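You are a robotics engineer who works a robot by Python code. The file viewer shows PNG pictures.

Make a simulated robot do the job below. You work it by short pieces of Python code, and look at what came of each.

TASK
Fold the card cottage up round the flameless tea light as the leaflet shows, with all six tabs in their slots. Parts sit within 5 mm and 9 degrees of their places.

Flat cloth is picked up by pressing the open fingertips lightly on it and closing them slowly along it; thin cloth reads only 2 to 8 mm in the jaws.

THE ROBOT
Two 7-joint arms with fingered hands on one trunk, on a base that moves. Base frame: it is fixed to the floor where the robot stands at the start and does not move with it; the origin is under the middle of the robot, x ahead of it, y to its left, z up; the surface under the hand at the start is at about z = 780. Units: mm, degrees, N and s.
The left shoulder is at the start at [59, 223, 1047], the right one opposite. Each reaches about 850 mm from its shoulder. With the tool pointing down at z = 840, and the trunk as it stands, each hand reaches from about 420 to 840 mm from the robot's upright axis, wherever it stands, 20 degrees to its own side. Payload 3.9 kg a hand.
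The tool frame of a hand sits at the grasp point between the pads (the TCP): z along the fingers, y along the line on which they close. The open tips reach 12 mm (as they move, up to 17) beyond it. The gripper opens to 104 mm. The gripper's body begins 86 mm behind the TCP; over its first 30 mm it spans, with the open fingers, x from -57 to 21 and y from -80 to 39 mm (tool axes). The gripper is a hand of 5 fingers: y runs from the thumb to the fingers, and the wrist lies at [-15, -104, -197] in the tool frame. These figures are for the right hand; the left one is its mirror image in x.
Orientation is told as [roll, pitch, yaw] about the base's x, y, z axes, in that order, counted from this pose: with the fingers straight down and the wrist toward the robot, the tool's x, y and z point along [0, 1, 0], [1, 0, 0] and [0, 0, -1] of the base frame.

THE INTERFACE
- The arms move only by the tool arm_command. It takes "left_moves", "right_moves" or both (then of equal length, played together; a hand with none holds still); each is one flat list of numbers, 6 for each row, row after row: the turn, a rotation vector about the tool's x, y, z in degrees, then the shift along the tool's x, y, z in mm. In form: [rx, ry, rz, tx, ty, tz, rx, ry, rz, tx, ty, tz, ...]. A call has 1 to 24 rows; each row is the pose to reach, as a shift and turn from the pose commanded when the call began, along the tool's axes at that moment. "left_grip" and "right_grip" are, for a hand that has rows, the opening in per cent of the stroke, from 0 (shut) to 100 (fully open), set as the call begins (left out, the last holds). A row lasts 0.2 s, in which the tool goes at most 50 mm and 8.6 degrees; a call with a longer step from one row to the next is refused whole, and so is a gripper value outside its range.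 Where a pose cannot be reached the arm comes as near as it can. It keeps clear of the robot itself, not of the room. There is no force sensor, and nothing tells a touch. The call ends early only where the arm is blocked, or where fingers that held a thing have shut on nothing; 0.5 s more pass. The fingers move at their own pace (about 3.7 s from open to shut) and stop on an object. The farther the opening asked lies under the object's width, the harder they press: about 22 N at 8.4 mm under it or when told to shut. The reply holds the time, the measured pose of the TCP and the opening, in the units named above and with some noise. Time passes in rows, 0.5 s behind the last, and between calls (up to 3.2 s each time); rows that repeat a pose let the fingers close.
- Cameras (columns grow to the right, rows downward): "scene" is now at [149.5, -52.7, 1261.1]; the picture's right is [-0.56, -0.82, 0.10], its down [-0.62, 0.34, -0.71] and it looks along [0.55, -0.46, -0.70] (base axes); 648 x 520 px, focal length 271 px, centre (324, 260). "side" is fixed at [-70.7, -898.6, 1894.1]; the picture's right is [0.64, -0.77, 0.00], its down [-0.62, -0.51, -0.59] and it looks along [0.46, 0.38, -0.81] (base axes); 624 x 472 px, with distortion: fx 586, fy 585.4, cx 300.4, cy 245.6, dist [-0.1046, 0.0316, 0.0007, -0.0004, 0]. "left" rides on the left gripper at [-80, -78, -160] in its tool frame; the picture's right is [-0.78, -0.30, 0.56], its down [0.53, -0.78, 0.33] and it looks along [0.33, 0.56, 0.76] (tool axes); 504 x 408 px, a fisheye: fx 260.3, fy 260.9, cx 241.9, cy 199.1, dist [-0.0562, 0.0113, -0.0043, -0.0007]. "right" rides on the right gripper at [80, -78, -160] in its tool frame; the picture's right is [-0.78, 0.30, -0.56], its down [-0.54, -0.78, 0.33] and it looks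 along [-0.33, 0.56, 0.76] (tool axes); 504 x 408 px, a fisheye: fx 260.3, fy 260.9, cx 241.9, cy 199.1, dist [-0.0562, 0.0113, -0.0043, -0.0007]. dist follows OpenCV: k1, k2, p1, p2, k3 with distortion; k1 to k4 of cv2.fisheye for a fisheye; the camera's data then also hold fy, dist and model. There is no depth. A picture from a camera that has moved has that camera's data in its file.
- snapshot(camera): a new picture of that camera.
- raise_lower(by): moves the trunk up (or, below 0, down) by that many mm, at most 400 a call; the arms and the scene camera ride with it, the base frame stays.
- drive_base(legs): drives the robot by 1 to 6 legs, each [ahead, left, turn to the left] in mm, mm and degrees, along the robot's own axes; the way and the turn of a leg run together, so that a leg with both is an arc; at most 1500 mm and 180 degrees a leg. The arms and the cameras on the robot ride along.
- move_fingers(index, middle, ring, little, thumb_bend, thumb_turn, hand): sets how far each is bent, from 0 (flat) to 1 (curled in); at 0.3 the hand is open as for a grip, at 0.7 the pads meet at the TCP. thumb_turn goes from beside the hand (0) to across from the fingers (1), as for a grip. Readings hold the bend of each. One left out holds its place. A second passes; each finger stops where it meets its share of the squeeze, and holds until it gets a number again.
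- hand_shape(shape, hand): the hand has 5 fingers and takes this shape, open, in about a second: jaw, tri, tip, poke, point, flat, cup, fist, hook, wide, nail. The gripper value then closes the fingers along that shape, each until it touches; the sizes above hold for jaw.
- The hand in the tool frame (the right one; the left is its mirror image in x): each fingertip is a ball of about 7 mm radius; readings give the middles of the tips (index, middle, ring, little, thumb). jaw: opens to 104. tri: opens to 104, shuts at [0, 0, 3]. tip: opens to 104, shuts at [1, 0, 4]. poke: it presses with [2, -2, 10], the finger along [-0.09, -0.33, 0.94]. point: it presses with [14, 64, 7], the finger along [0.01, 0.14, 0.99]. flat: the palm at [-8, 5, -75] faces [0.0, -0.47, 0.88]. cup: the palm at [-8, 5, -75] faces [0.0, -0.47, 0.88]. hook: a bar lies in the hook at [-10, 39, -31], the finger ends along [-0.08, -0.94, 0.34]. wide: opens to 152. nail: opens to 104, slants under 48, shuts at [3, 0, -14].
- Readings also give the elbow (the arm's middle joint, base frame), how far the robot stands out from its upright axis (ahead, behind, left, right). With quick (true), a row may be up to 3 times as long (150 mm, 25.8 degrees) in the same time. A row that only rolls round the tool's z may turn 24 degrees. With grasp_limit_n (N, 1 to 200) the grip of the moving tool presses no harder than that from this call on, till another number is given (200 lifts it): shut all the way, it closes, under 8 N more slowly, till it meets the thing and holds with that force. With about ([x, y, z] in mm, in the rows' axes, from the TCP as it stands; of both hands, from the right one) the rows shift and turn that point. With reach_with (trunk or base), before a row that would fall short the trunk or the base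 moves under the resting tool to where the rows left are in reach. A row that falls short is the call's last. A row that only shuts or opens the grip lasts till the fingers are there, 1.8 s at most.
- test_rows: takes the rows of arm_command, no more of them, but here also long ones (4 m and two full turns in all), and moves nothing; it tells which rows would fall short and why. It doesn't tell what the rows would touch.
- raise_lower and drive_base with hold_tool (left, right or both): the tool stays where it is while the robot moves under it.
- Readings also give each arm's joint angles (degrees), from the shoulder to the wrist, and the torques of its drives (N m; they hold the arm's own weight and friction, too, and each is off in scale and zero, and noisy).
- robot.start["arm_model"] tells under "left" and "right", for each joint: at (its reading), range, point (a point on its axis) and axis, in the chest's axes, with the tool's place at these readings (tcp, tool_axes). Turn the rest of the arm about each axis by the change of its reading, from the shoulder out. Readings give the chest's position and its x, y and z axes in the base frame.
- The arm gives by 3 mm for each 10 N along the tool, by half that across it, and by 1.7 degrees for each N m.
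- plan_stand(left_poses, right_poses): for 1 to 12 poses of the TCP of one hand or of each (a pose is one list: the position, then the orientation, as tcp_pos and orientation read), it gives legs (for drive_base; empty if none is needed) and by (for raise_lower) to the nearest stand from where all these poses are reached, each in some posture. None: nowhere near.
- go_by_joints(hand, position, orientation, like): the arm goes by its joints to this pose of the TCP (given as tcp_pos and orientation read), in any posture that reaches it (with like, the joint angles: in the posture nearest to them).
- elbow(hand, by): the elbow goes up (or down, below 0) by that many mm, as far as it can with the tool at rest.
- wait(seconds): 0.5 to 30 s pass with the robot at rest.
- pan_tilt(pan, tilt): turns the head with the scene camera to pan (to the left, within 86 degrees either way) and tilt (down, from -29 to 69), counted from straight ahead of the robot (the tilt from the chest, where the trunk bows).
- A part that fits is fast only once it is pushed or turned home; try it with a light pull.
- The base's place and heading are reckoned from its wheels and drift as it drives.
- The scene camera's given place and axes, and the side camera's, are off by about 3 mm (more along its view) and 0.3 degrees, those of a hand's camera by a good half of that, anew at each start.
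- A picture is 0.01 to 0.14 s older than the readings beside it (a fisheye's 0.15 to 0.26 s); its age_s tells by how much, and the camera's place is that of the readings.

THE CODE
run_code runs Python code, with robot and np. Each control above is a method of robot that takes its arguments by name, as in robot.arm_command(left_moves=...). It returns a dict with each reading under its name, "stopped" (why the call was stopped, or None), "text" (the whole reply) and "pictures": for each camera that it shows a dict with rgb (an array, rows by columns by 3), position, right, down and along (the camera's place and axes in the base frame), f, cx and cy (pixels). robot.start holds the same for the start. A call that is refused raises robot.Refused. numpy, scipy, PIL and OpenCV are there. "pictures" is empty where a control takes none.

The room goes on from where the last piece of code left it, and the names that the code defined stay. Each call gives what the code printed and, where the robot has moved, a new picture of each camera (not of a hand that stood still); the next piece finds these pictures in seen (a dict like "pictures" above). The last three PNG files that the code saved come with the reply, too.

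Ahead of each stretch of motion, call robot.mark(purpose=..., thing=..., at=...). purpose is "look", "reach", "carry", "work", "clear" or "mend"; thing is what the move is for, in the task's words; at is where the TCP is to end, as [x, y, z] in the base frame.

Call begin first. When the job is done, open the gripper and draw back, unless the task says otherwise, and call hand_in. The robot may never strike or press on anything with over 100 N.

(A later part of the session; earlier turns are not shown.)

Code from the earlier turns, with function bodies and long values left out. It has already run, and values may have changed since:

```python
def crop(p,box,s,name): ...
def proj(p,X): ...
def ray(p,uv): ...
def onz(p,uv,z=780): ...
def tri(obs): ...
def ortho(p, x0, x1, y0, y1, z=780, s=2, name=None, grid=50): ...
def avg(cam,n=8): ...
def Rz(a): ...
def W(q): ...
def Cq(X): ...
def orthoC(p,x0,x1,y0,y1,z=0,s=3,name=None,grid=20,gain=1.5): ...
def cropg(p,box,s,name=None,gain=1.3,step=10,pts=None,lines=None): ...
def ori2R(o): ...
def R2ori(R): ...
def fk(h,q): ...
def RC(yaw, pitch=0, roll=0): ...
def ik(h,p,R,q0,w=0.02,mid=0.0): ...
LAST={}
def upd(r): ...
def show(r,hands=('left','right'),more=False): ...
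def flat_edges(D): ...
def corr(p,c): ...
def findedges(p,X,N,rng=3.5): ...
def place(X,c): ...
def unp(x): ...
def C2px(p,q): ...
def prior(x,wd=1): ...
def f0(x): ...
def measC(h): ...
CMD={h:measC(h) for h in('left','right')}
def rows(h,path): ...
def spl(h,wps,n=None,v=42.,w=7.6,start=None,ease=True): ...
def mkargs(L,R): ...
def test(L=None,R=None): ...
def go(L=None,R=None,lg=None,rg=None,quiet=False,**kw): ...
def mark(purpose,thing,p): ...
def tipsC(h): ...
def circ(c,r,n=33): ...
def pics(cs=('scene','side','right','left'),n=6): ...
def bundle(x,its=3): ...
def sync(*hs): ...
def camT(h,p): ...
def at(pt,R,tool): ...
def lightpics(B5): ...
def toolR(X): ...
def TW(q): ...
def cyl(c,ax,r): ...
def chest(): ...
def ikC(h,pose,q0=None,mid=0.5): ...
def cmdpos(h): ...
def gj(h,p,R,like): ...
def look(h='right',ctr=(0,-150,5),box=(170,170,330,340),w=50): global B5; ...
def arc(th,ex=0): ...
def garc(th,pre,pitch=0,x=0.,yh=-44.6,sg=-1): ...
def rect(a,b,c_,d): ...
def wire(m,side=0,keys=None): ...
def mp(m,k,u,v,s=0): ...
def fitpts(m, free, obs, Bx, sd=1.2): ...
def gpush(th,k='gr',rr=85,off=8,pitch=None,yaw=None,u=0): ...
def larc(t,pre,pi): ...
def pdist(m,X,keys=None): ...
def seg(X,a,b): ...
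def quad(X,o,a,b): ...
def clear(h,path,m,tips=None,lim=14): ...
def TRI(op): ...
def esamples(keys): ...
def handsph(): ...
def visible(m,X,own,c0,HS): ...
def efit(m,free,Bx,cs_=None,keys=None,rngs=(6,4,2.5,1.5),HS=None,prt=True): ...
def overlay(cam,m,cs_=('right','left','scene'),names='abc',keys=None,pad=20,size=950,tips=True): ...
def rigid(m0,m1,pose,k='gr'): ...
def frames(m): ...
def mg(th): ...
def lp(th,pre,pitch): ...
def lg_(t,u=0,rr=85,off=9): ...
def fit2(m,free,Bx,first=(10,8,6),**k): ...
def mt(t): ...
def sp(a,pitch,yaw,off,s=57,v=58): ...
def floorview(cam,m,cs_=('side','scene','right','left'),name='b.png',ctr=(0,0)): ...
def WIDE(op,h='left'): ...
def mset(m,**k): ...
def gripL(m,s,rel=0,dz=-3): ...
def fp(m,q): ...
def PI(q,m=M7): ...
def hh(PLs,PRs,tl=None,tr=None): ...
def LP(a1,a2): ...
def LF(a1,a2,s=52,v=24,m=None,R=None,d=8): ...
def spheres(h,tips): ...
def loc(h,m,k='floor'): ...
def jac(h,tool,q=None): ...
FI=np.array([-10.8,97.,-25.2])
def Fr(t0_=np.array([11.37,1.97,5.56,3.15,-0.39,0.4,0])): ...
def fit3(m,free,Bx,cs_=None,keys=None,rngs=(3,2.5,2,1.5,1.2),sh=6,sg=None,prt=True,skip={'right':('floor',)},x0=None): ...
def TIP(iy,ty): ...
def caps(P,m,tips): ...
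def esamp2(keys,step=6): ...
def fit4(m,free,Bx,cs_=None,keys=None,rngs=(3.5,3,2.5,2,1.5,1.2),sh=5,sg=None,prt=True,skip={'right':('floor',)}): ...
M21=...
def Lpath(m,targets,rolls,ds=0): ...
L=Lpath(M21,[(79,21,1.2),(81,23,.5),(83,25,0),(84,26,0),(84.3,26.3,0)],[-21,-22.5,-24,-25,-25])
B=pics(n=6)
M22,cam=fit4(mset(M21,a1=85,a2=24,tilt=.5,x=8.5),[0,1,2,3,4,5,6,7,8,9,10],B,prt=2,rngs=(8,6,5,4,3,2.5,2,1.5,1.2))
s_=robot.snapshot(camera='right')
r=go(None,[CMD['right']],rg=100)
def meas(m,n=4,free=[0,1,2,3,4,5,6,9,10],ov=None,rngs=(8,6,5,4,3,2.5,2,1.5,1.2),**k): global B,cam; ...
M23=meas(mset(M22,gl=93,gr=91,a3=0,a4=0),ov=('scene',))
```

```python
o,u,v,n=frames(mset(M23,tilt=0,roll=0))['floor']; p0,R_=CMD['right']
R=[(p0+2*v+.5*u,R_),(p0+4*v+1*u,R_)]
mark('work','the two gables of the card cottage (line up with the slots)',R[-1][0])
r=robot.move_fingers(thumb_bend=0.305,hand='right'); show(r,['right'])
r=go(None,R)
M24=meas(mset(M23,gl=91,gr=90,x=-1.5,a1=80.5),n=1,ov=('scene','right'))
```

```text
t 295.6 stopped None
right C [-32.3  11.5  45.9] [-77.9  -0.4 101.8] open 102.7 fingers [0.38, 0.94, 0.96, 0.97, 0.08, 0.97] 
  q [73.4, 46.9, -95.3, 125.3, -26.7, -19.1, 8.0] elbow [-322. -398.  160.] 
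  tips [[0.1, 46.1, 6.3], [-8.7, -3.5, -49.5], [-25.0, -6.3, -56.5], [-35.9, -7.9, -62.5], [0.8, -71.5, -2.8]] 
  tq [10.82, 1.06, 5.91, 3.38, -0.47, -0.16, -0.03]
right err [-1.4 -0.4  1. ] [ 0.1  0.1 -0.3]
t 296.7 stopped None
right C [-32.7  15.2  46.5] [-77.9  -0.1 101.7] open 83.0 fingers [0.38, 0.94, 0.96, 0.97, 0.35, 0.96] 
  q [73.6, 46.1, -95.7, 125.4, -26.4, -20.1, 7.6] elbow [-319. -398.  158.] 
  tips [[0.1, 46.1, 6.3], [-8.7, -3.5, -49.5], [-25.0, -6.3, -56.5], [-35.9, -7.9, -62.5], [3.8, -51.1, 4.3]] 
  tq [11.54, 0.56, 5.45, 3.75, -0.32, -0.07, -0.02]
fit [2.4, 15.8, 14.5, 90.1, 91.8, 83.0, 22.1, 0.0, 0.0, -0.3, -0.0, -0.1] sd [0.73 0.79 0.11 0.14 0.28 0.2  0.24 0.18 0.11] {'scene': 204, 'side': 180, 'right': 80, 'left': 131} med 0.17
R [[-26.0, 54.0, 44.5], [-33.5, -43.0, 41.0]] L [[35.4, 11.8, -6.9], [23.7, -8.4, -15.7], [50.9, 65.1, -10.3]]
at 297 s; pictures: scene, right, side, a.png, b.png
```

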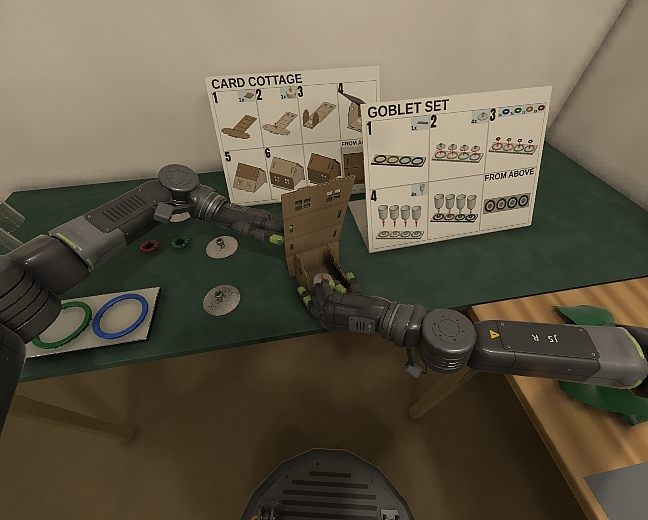

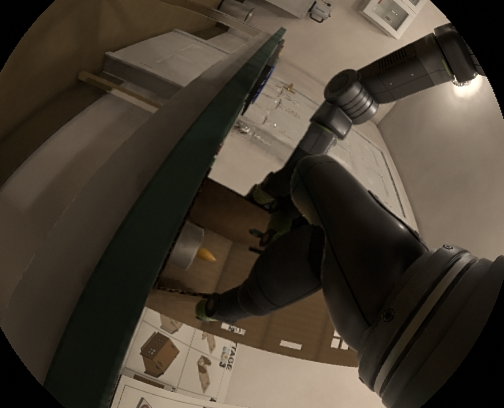

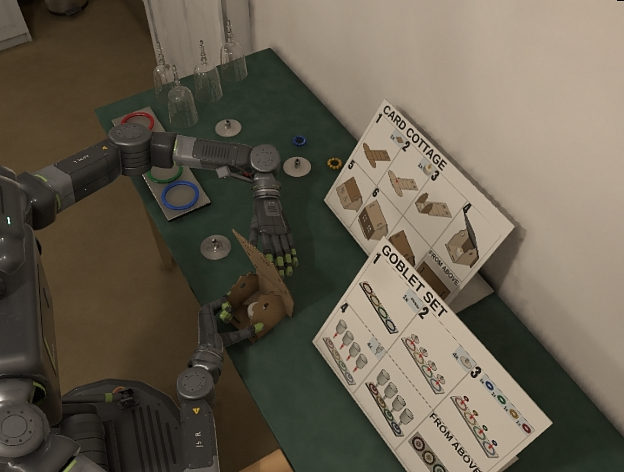

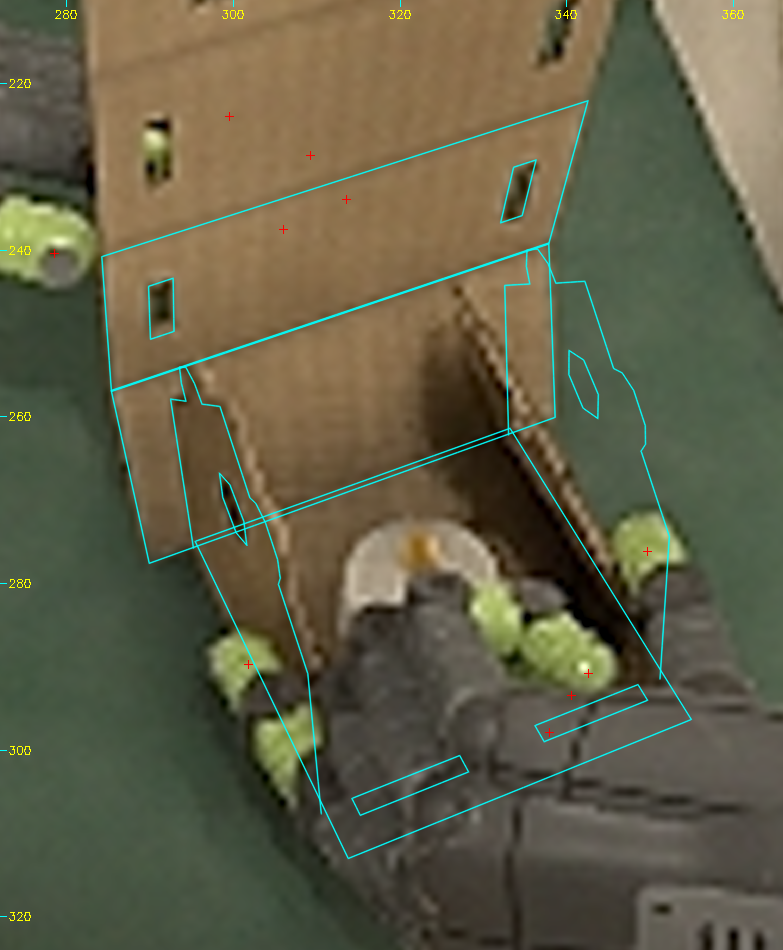

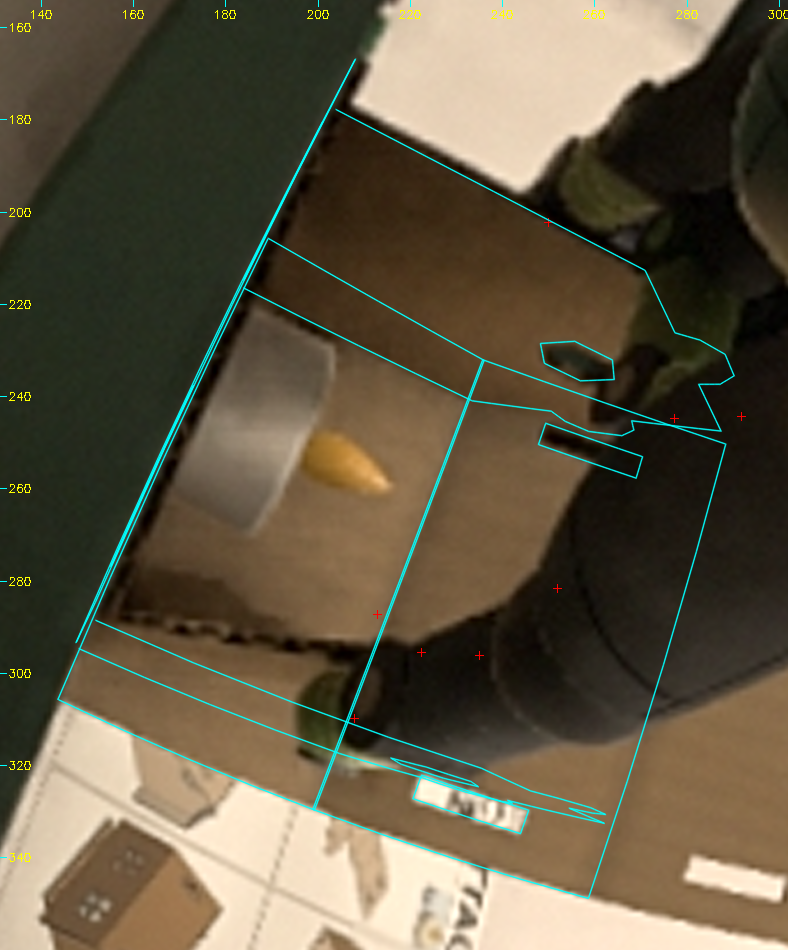

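```python
r=robot.move_fingers(thumb_bend=0.17,hand='right'); show(r,['right'])
r=robot.wait(seconds=1.0); show(r,['right'])
ty=loc('right',M24)[4]; g=90+np.degrees(np.arctan((ty[1]+54)/ty[2])); print(g)
M25=meas(mset(M24,gr=g),n=1,ov=('scene','right'))
```

```text
t 298.1 stopped None
right C [-31.4  15.2  45.1] [-77.9  -0.1 101.7] open 91.7 fingers [0.38, 0.94, 0.96, 0.97, 0.3, 0.96] 
  q [73.5, 46.2, -95.6, 125.3, -26.4, -20.0, 7.6] elbow [-319. -398.  158.] 
  tips [[0.1, 46.1, 6.3], [-8.7, -3.5, -49.5], [-25.0, -6.3, -56.5], [-35.9, -7.9, -62.5], [2.7, -60.3, 0.9]] 
  tq [11.68, 0.3, 5.42, 3.44, -0.32, -0.01, -0.02]
t 299.1 stopped None
right C [-31.5  15.4  45.1] [-77.9  -0.1 101.7] open 95.9 fingers [0.38, 0.94, 0.96, 0.97, 0.21, 0.96] 
  q [73.5, 46.2, -95.6, 125.3, -26.4, -19.9, 7.6] elbow [-319. -398.  158.] 
  tips [[0.1, 46.1, 6.3], [-8.7, -3.5, -49.5], [-25.0, -6.3, -56.5], [-35.9, -7.9, -62.5], [3.2, -64.8, -0.3]] 
  tq [12.03, 1.35, 5.28, 3.6, -0.31, -0.15, -0.05]
86.38027288904487
fit [2.2, 15.0, 15.1, 89.5, 94.5, 82.6, 22.4, 0.0, 0.0, -0.5, -0.0, -0.1] sd [0.74 0.74 0.1  0.13 0.17 0.18 0.23 0.18 0.1 ] {'scene': 244, 'side': 223, 'right': 72, 'left': 124} med 0.18
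R [[-23.8, 54.8, 43.1], [-37.5, -55.5, 41.2]] L [[36.7, 12.5, -8.4], [24.1, -8.2, -15.6], [51.1, 65.5, -10.8]]
at 299 s; pictures: scene, right, side, a.png, b.png
```

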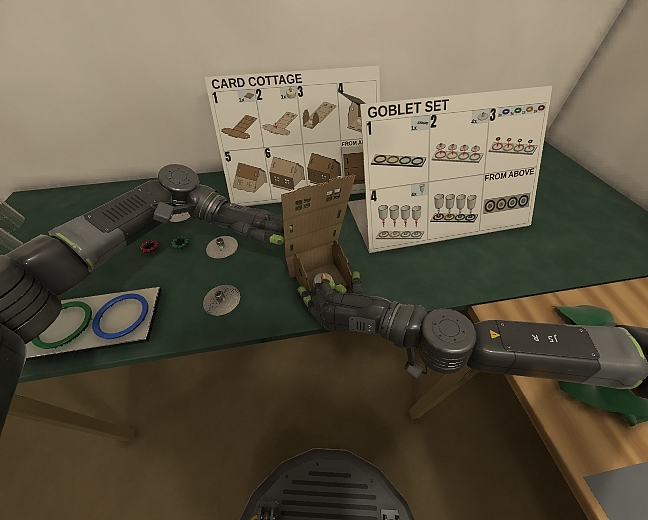

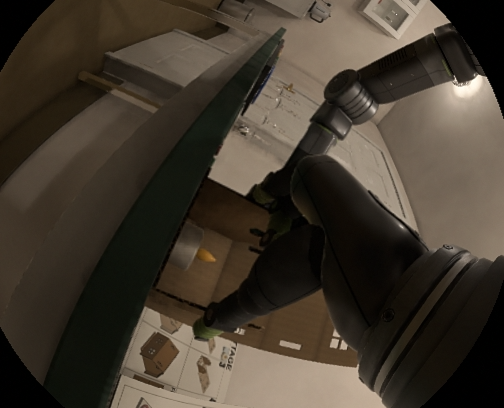

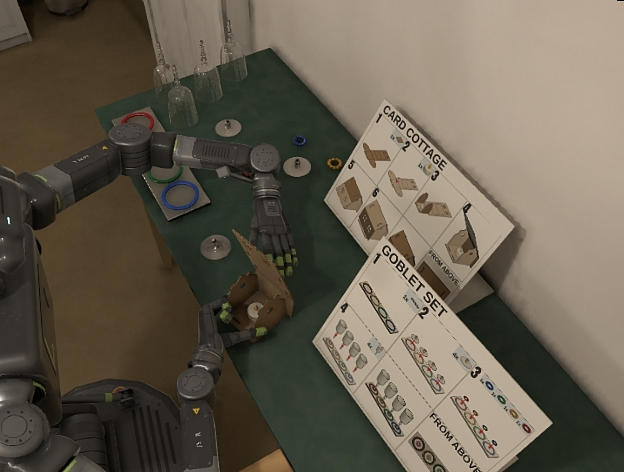

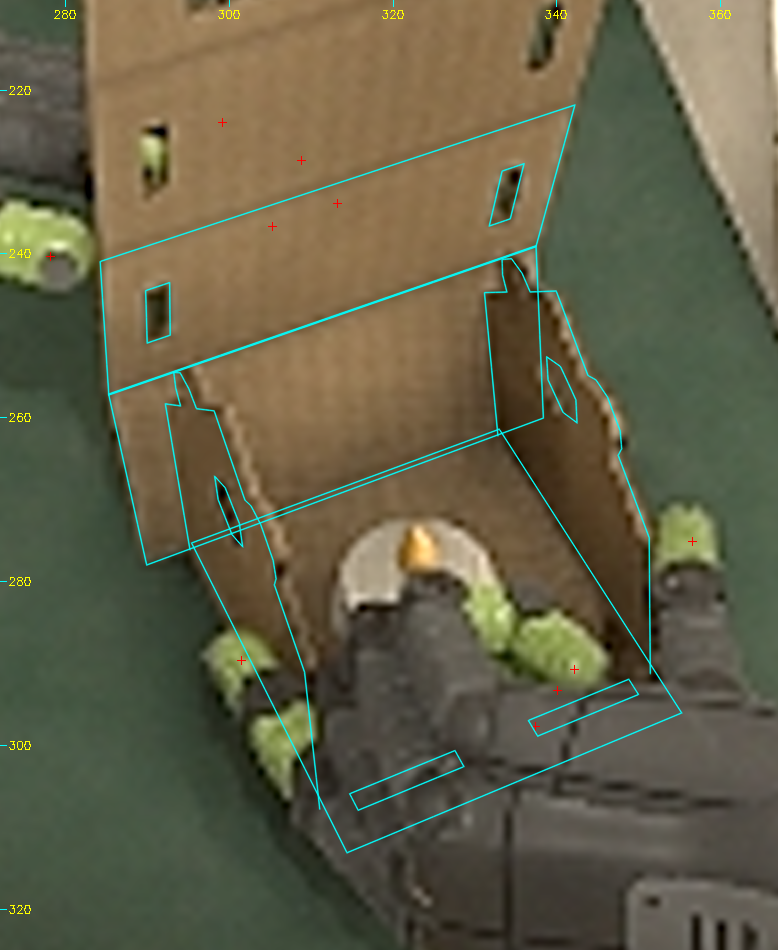

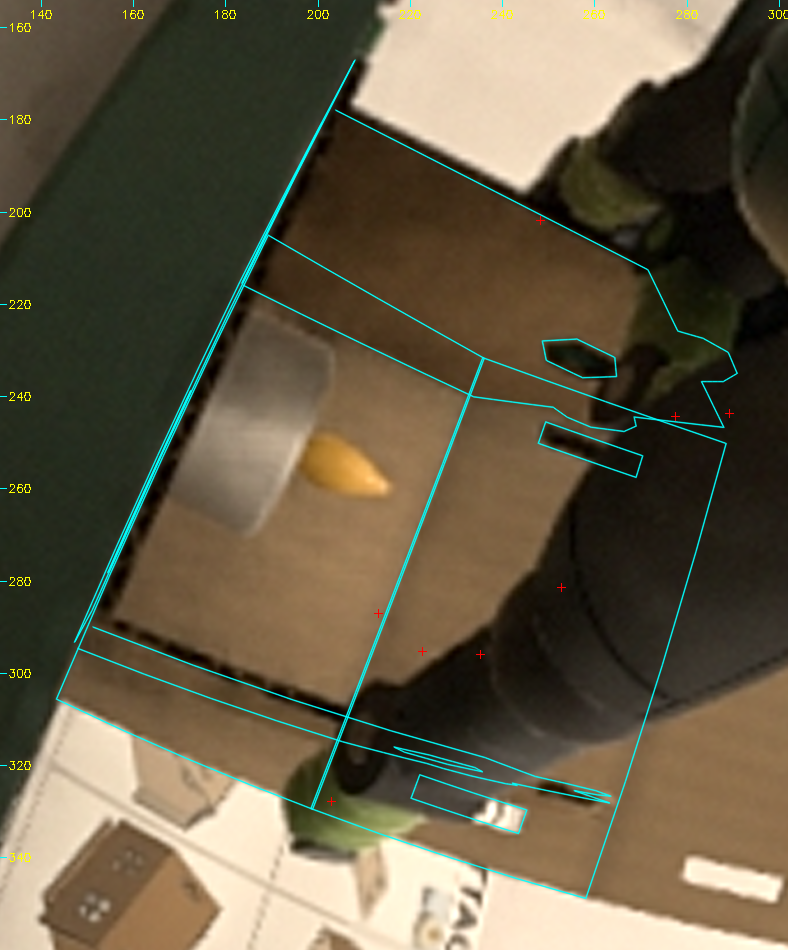

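```python
L=Lpath(M25,[(84,23,-.5),(86,24.5,-.5),(87.5,26,-.5),(88,26.5,-.5)],[-25,-25,-25,-25],ds=-2.5)
mark('work','the first roof half of the card cottage (onto the rear tabs)',L[-1][0])
r=robot.move_fingers(thumb_bend=0.135,hand='right')
r=go(L); show(r,['right'])
M26=meas(mset(M25,gr=91,a1=87,a2=25),n=1,ov=('scene','right','left'))
```

```text
left err [0.8 1.  1. ] [-0.1  0.   0.3]
t 302.1 stopped None
left C [ 44.3 115.   34.8] [-25.  -22.1 -94.7] open 39.5 fingers [0.0, 0.0, 0.0, 0.0, 0.7, 0.0] 
  q [80.8, 40.8, -76.8, 68.2, 140.5, -77.0, -63.0] elbow [-95. 442. 186.] 
  tips [[-11.3, 98.0, -25.7], [10.6, 106.7, -17.9], [33.4, 96.9, -24.6], [55.6, 75.8, -35.3], [-41.8, 55.3, -46.1]] 
  tq [15.66, 2.34, 7.01, 2.57, 0.92, -0.03, -0.08]
t 302.1 stopped None
right C [-31.8  15.6  45.1] [-78.1  -0.3 101.9] open 104.7 fingers [0.38, 0.94, 0.96, 0.97, 0.18, 0.95] 
  q [73.4, 46.2, -95.6, 125.3, -26.5, -19.9, 7.6] elbow [-316. -399.  158.] 
  tips [[0.1, 46.1, 6.3], [-8.7, -3.5, -49.5], [-25.0, -6.3, -56.5], [-35.9, -7.9, -62.5], [1.4, -72.6, -5.2]] 
  tq [12.02, 1.08, 5.36, 3.38, -0.33, -0.16, -0.09]
fit [-1.5, 12.0, 17.7, 84.6, 89.1, 86.7, 22.5, 0.0, 0.0, -0.6, 0.1, -0.1] sd [0.74 0.79 0.11 0.14 0.18 0.19 0.26 0.19 0.11] {'scene': 227, 'side': 146, 'right': 56, 'left': 124} med 0.18
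R [[-17.4, 57.9, 43.4], [-40.8, -59.1, 43.7]] L [[36.6, 9.9, -8.9], [22.2, -9.5, -14.5], [48.2, 64.7, -14.9]]
at 302 s; pictures: scene, right, left, side, a.png, b.png, c.png
```

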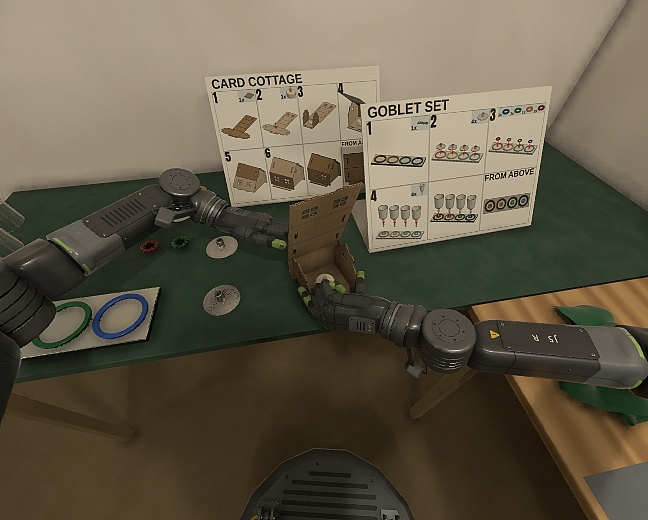

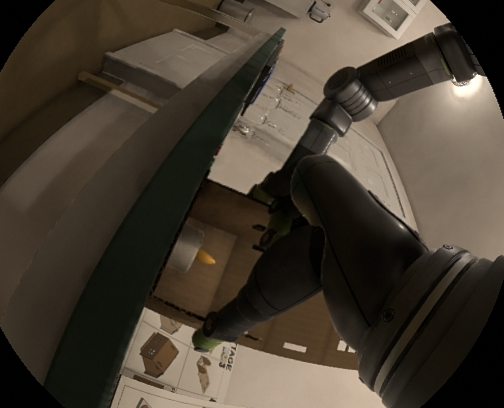

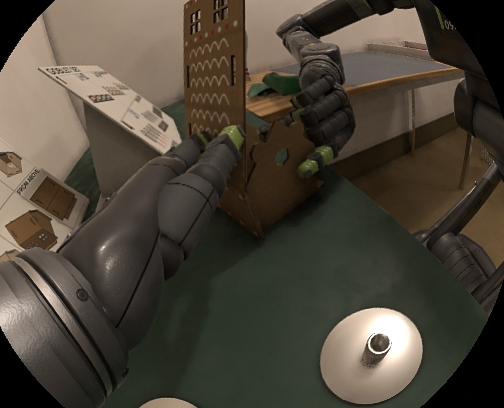

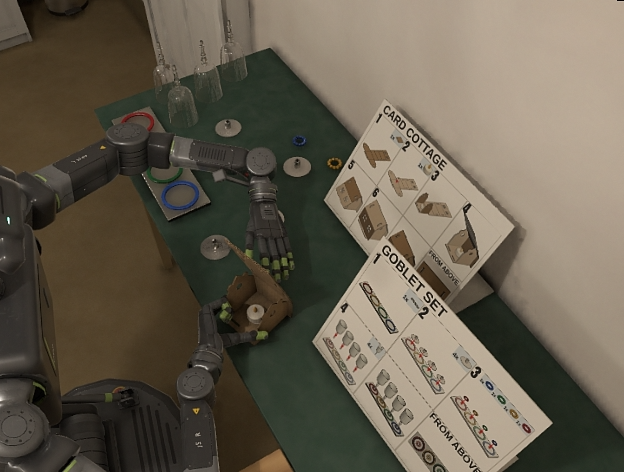

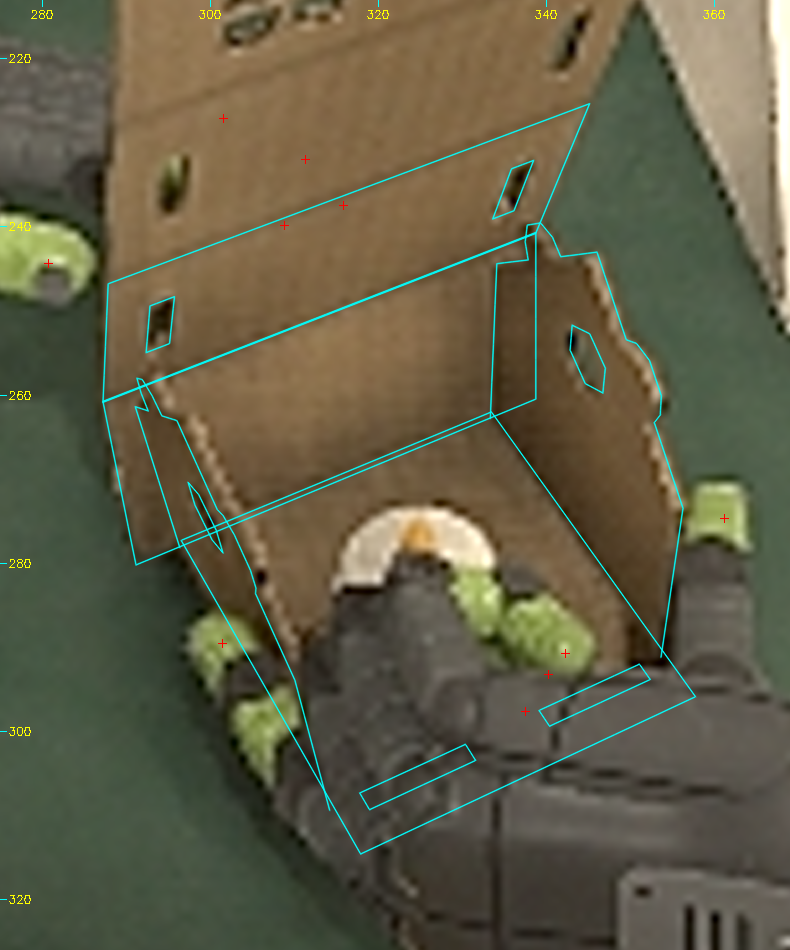

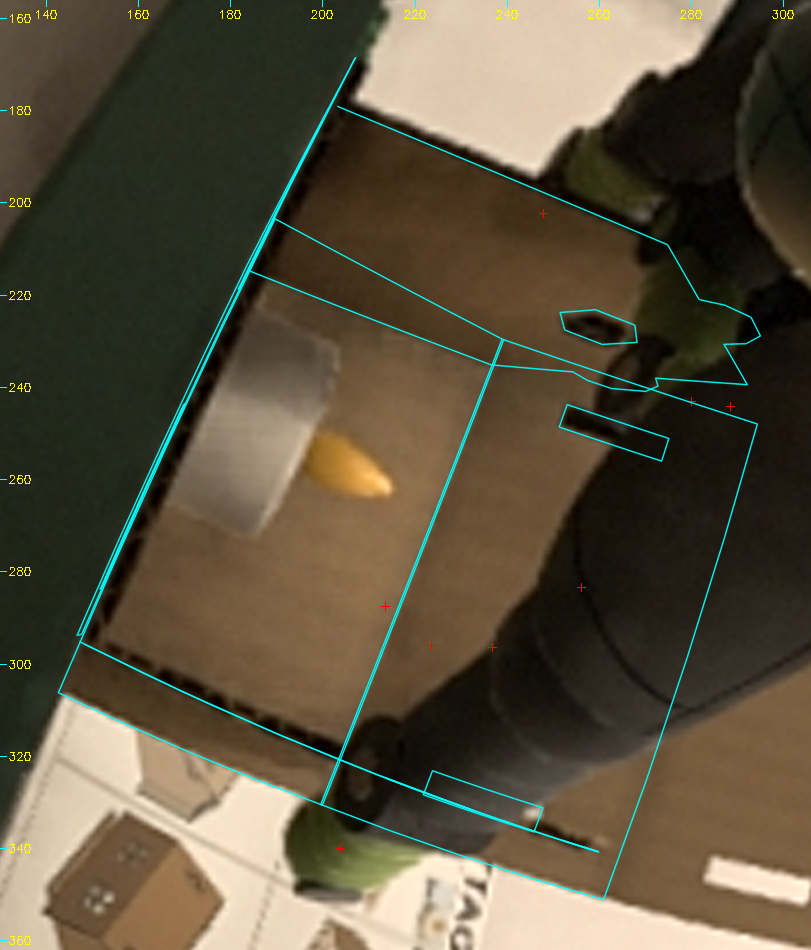

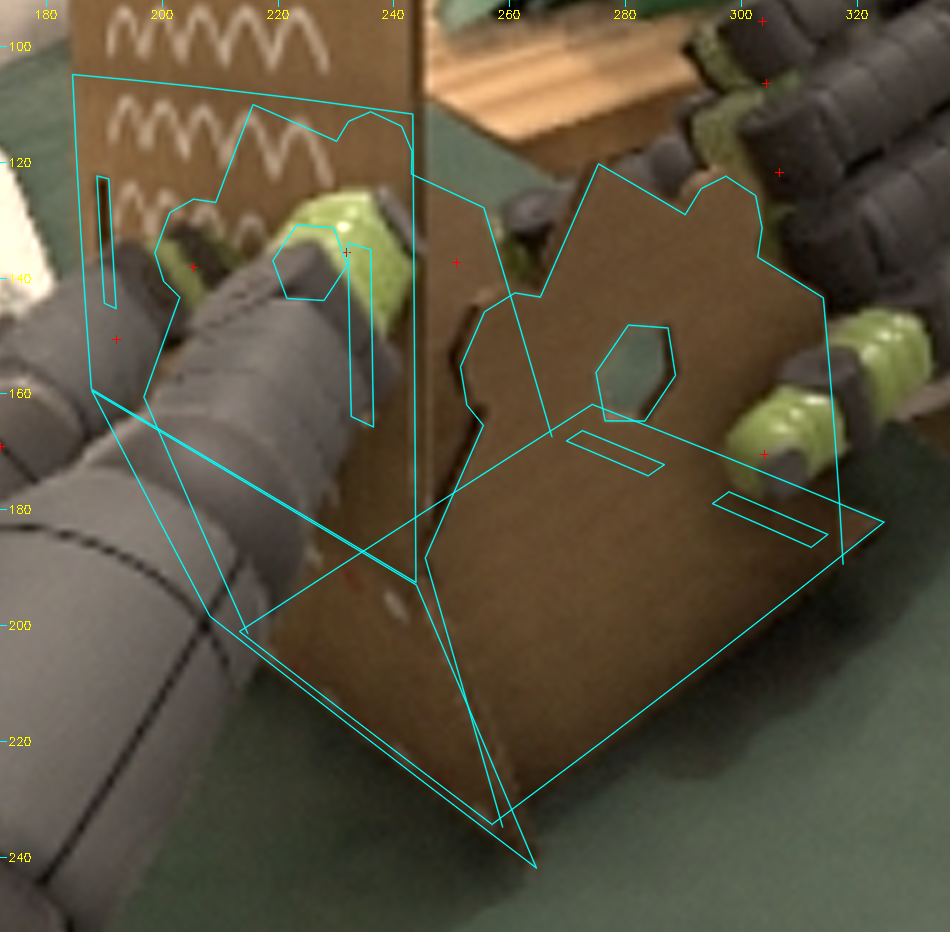

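```python
def Rshift(m,du=0,dv=0,dz=0,n=2):
    o,u,v,_=frames(mset(m,tilt=0,roll=0))['floor']; p0,R_=CMD['right']; return [(p0+(du*u+dv*v+np.array([0,0,dz]))*(i+1)/n,R_) for i in range(n)]
R=Rshift(M26,dv=-3.8)
mark('work','the two gables of the card cottage (line up with the slots)',R[-1][0])
r=robot.move_fingers(thumb_bend=0.162,hand='right')
r=go(None,R)
M27=meas(mset(M26,gl=89,gr=90),n=2,ov=('scene','right'))
```

```text
right err [0.4 1.1 1.1] [ 0.3  0.1 -0.1]
t 304.7 stopped None
right C [-29.8  13.1  46.6] [-78.   -0.3 101.9] open 98.6 fingers [0.38, 0.94, 0.96, 0.97, 0.26, 0.97] 
  q [73.4, 46.7, -95.3, 125.0, -26.5, -19.1, 7.9] elbow [-321. -400.  159.] 
  tips [[0.1, 46.1, 6.3], [-8.7, -3.5, -49.5], [-25.0, -6.3, -56.5], [-35.9, -7.9, -62.5], [0.0, -67.3, -1.6]] 
  tq [11.15, 1.06, 5.95, 3.89, -0.59, -0.14, -0.08]
fit [1.8, 11.4, 20.2, 85.0, 92.6, 87.5, 23.0, 0.0, 0.0, -0.2, -0.1, -0.1] sd [0.74 0.8  0.11 0.13 0.18 0.2  0.27 0.2  0.11] {'scene': 238, 'side': 159, 'right': 60, 'left': 121} med 0.19
R [[-16.5, 57.2, 44.8], [-40.4, -54.0, 45.7]] L [[35.1, 10.6, -8.0], [21.8, -10.9, -12.7], [46.8, 63.5, -16.9]]
at 305 s; pictures: scene, right, side, a.png, b.png
```

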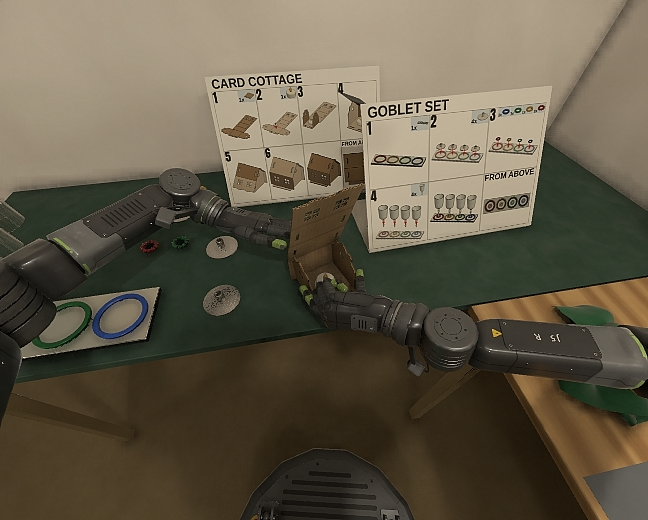

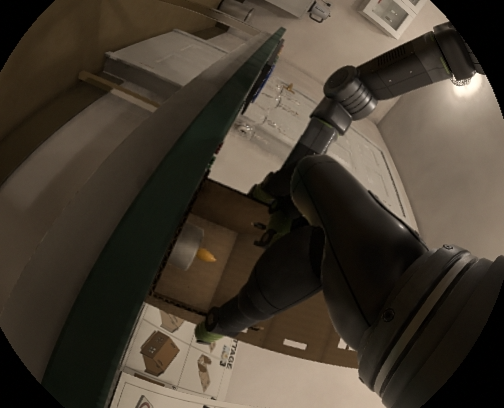

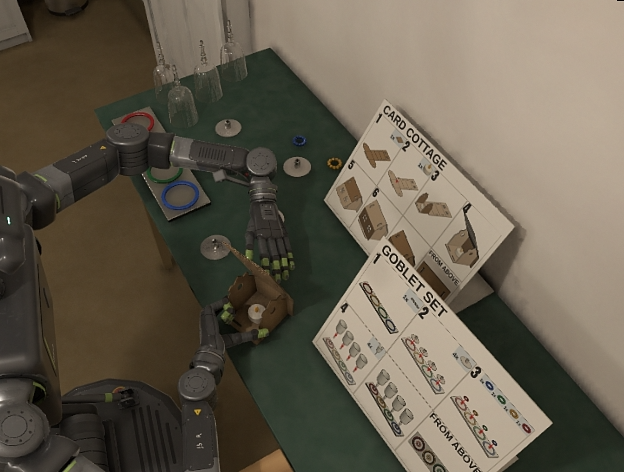

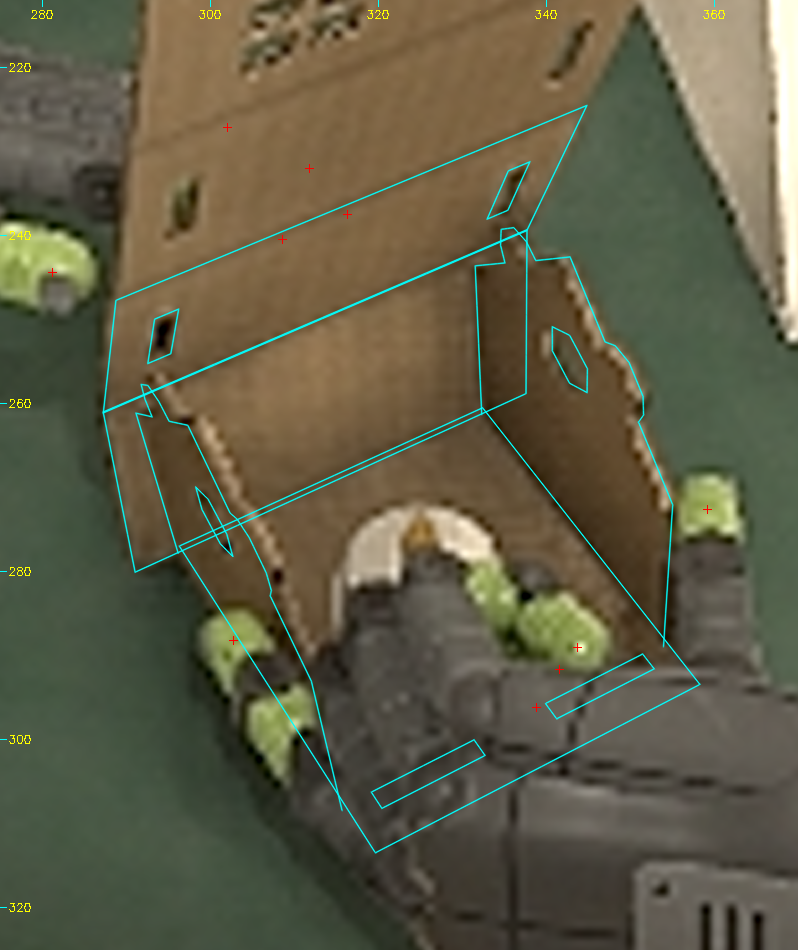

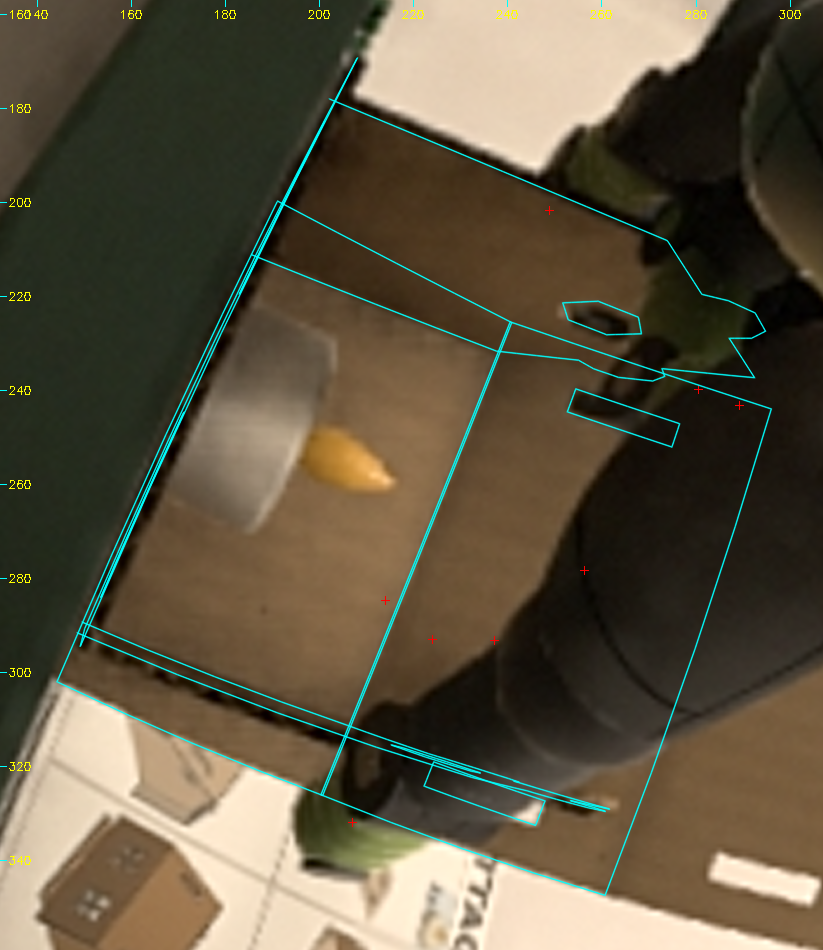

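```python
Sp,rad,nm=spheres('right',LAST['right_fingertips']); p_,R_=measC('right'); X=p_+Sp@R_.T; o,u,v,n=frames(M27)['floor']; d=pdist(M27,X)
for i,k in enumerate(nm):
    if k[0] in 'imrl' and k[1] in 'pPmD': print(k,((X[i]-o)@np.array([u,v,n]).T).round(1),round(d['gl'][i]-rad[i],1))
sel=[i for i,k in enumerate(nm) if k[0] in 'imrl' and k[1] in 'PD']
cropg(cam['side'],(205,270,285,350),11,'a.png',gain=1.6,pts=W(X[sel]))
cropg(cam['left'],(250,80,370,210),7.5,'b.png',gain=1.9,pts=W(X[sel]))
cropg(cam['scene'],(285,255,375,325),10,'c.png',gain=1.7,pts=W(X[sel]))
```

```text
ip [-78.3  53.1  45.8] 24.5
iP [-61.   66.1  46.4] 13.8
im [-46.7  64.9  45.9] 6.7
iD [-32.4  63.7  45.4] 5.2
mp [-67.2  41.9  61.3] 14.7
mP [-44.4  41.5  57.9] -2.4
mm [-50.2  28.1  59. ] 13.6
mD [-56.1  14.7  60. ] 28.2
rp [-66.7  34.1  79.9] 24.6
rP [-44.5  32.2  75.3] 11.5
rm [-52.6  20.3  76.5] 26.3
rD [-60.8   8.5  77.8] 39.6
lp [-69.9  28.1  97. ] 37.7
lP [-52.3  25.7  89.5] 24.4
lm [-60.1  16.2  90.2] 38.1
lD [-67.8   6.8  90.9] 49.8
at 305 s; pictures: a.png, b.png, c.png
```

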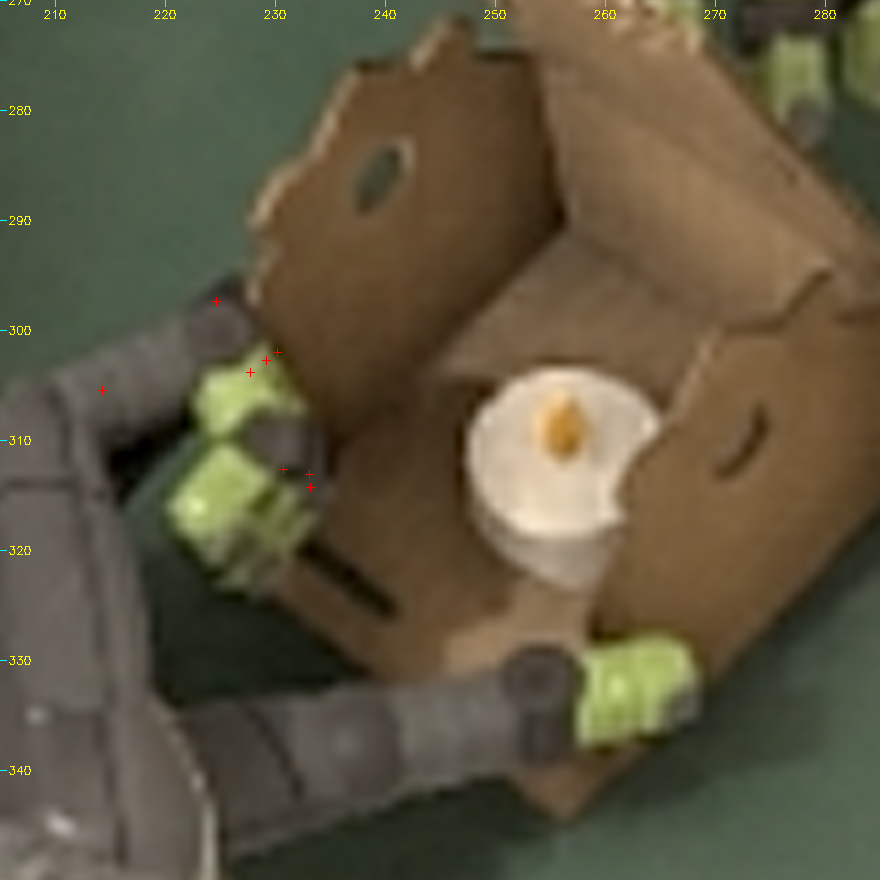

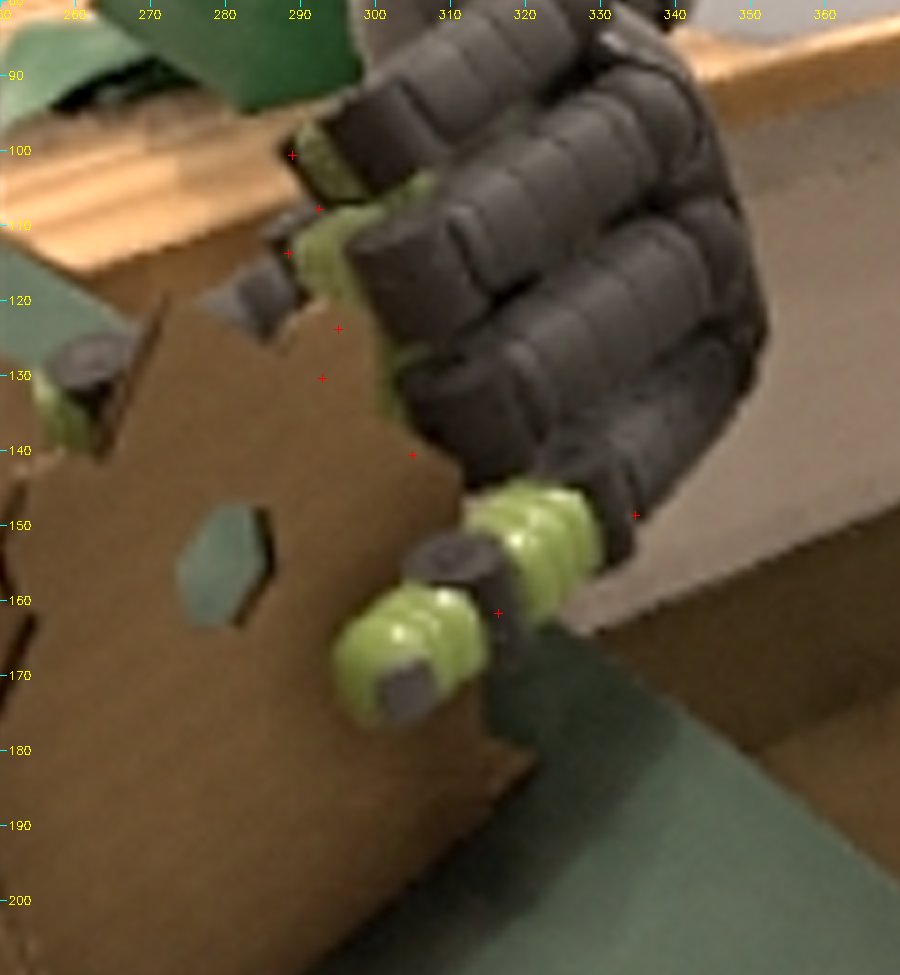

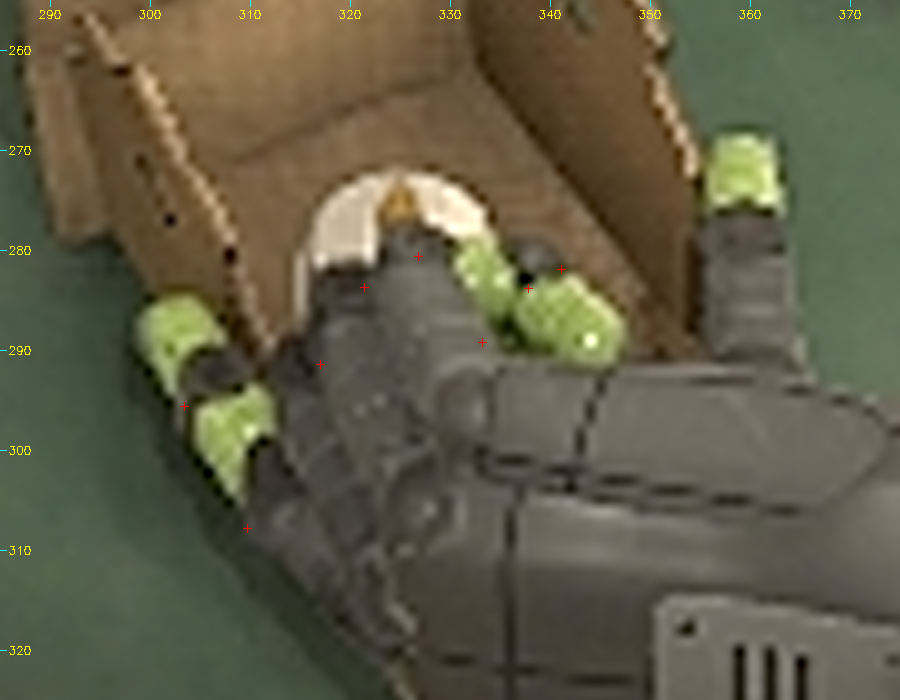

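```python
def Lshift(m,du=0,dv=0,dz=0,n=2):
    o,u,v,_=frames(mset(m,tilt=0,roll=0))['floor']; p0,R_=CMD['left']; return [(p0+(du*u+dv*v+np.array([0,0,dz]))*(i+1)/n,R_) for i in range(n)]
L=Lshift(M27,dz=-4.5,n=3)
mark('work','the first roof half of the card cottage (onto the rear tabs)',L[-1][0])
r=go(L,quiet=True)
r=robot.move_fingers(middle=1.0,hand='right'); show(r)
M28=meas(mset(M27,a2=25),n=2,ov=('scene','left'))
cropg(cam['left'],(250,80,370,210),7.5,'c.png',gain=1.9)
```

```text
left err [0.9 0.7 1.6] [-0.1  0.2  0.3]
t 307.3 stopped None
left C [ 44.3 114.6  30.9] [-24.9 -22.1 -94.7] open 39.5 fingers [0.0, 0.0, 0.0, 0.0, 0.7, 0.0] 
  q [80.4, 40.5, -76.7, 67.6, 140.3, -77.1, -63.6] elbow [-93. 438. 186.] 
  tips [[-12.0, 97.6, -25.7], [10.6, 106.7, -17.9], [33.4, 96.9, -24.6], [55.6, 75.8, -35.3], [-41.8, 55.3, -46.1]] 
  tq [15.69, 1.85, 6.82, 2.83, 0.93, 0.19, 0.03]
right C [-30.1  13.3  46.5] [-78.   -0.3 101.9] open 98.6 fingers [0.38, 1.0, 0.96, 0.97, 0.26, 0.97] 
  q [73.4, 46.7, -95.2, 125.1, -26.6, -19.2, 7.8] elbow [-321. -400.  159.] 
  tips [[0.1, 46.1, 6.3], [-9.9, -7.0, -56.8], [-25.0, -6.3, -56.5], [-35.9, -7.9, -62.5], [0.0, -67.3, -1.6]] 
  tq [11.61, 1.09, 5.92, 3.55, -0.53, -0.07, -0.04]
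fit [1.7, 11.9, 20.0, 85.2, 94.4, 88.2, 22.9, 0.0, 0.0, -0.5, 0.1, -0.1] sd [0.74 0.79 0.11 0.14 0.2  0.2  0.26 0.2  0.11] {'scene': 231, 'side': 144, 'right': 58, 'left': 120} med 0.19
R [[-17.2, 57.0, 44.6], [-40.7, -54.2, 45.7]] L [[32.9, 9.6, -7.3], [18.4, -10.9, -12.0], [43.3, 63.5, -16.0]]
at 307 s; pictures: scene, left, side, a.png, b.png, c.png
```

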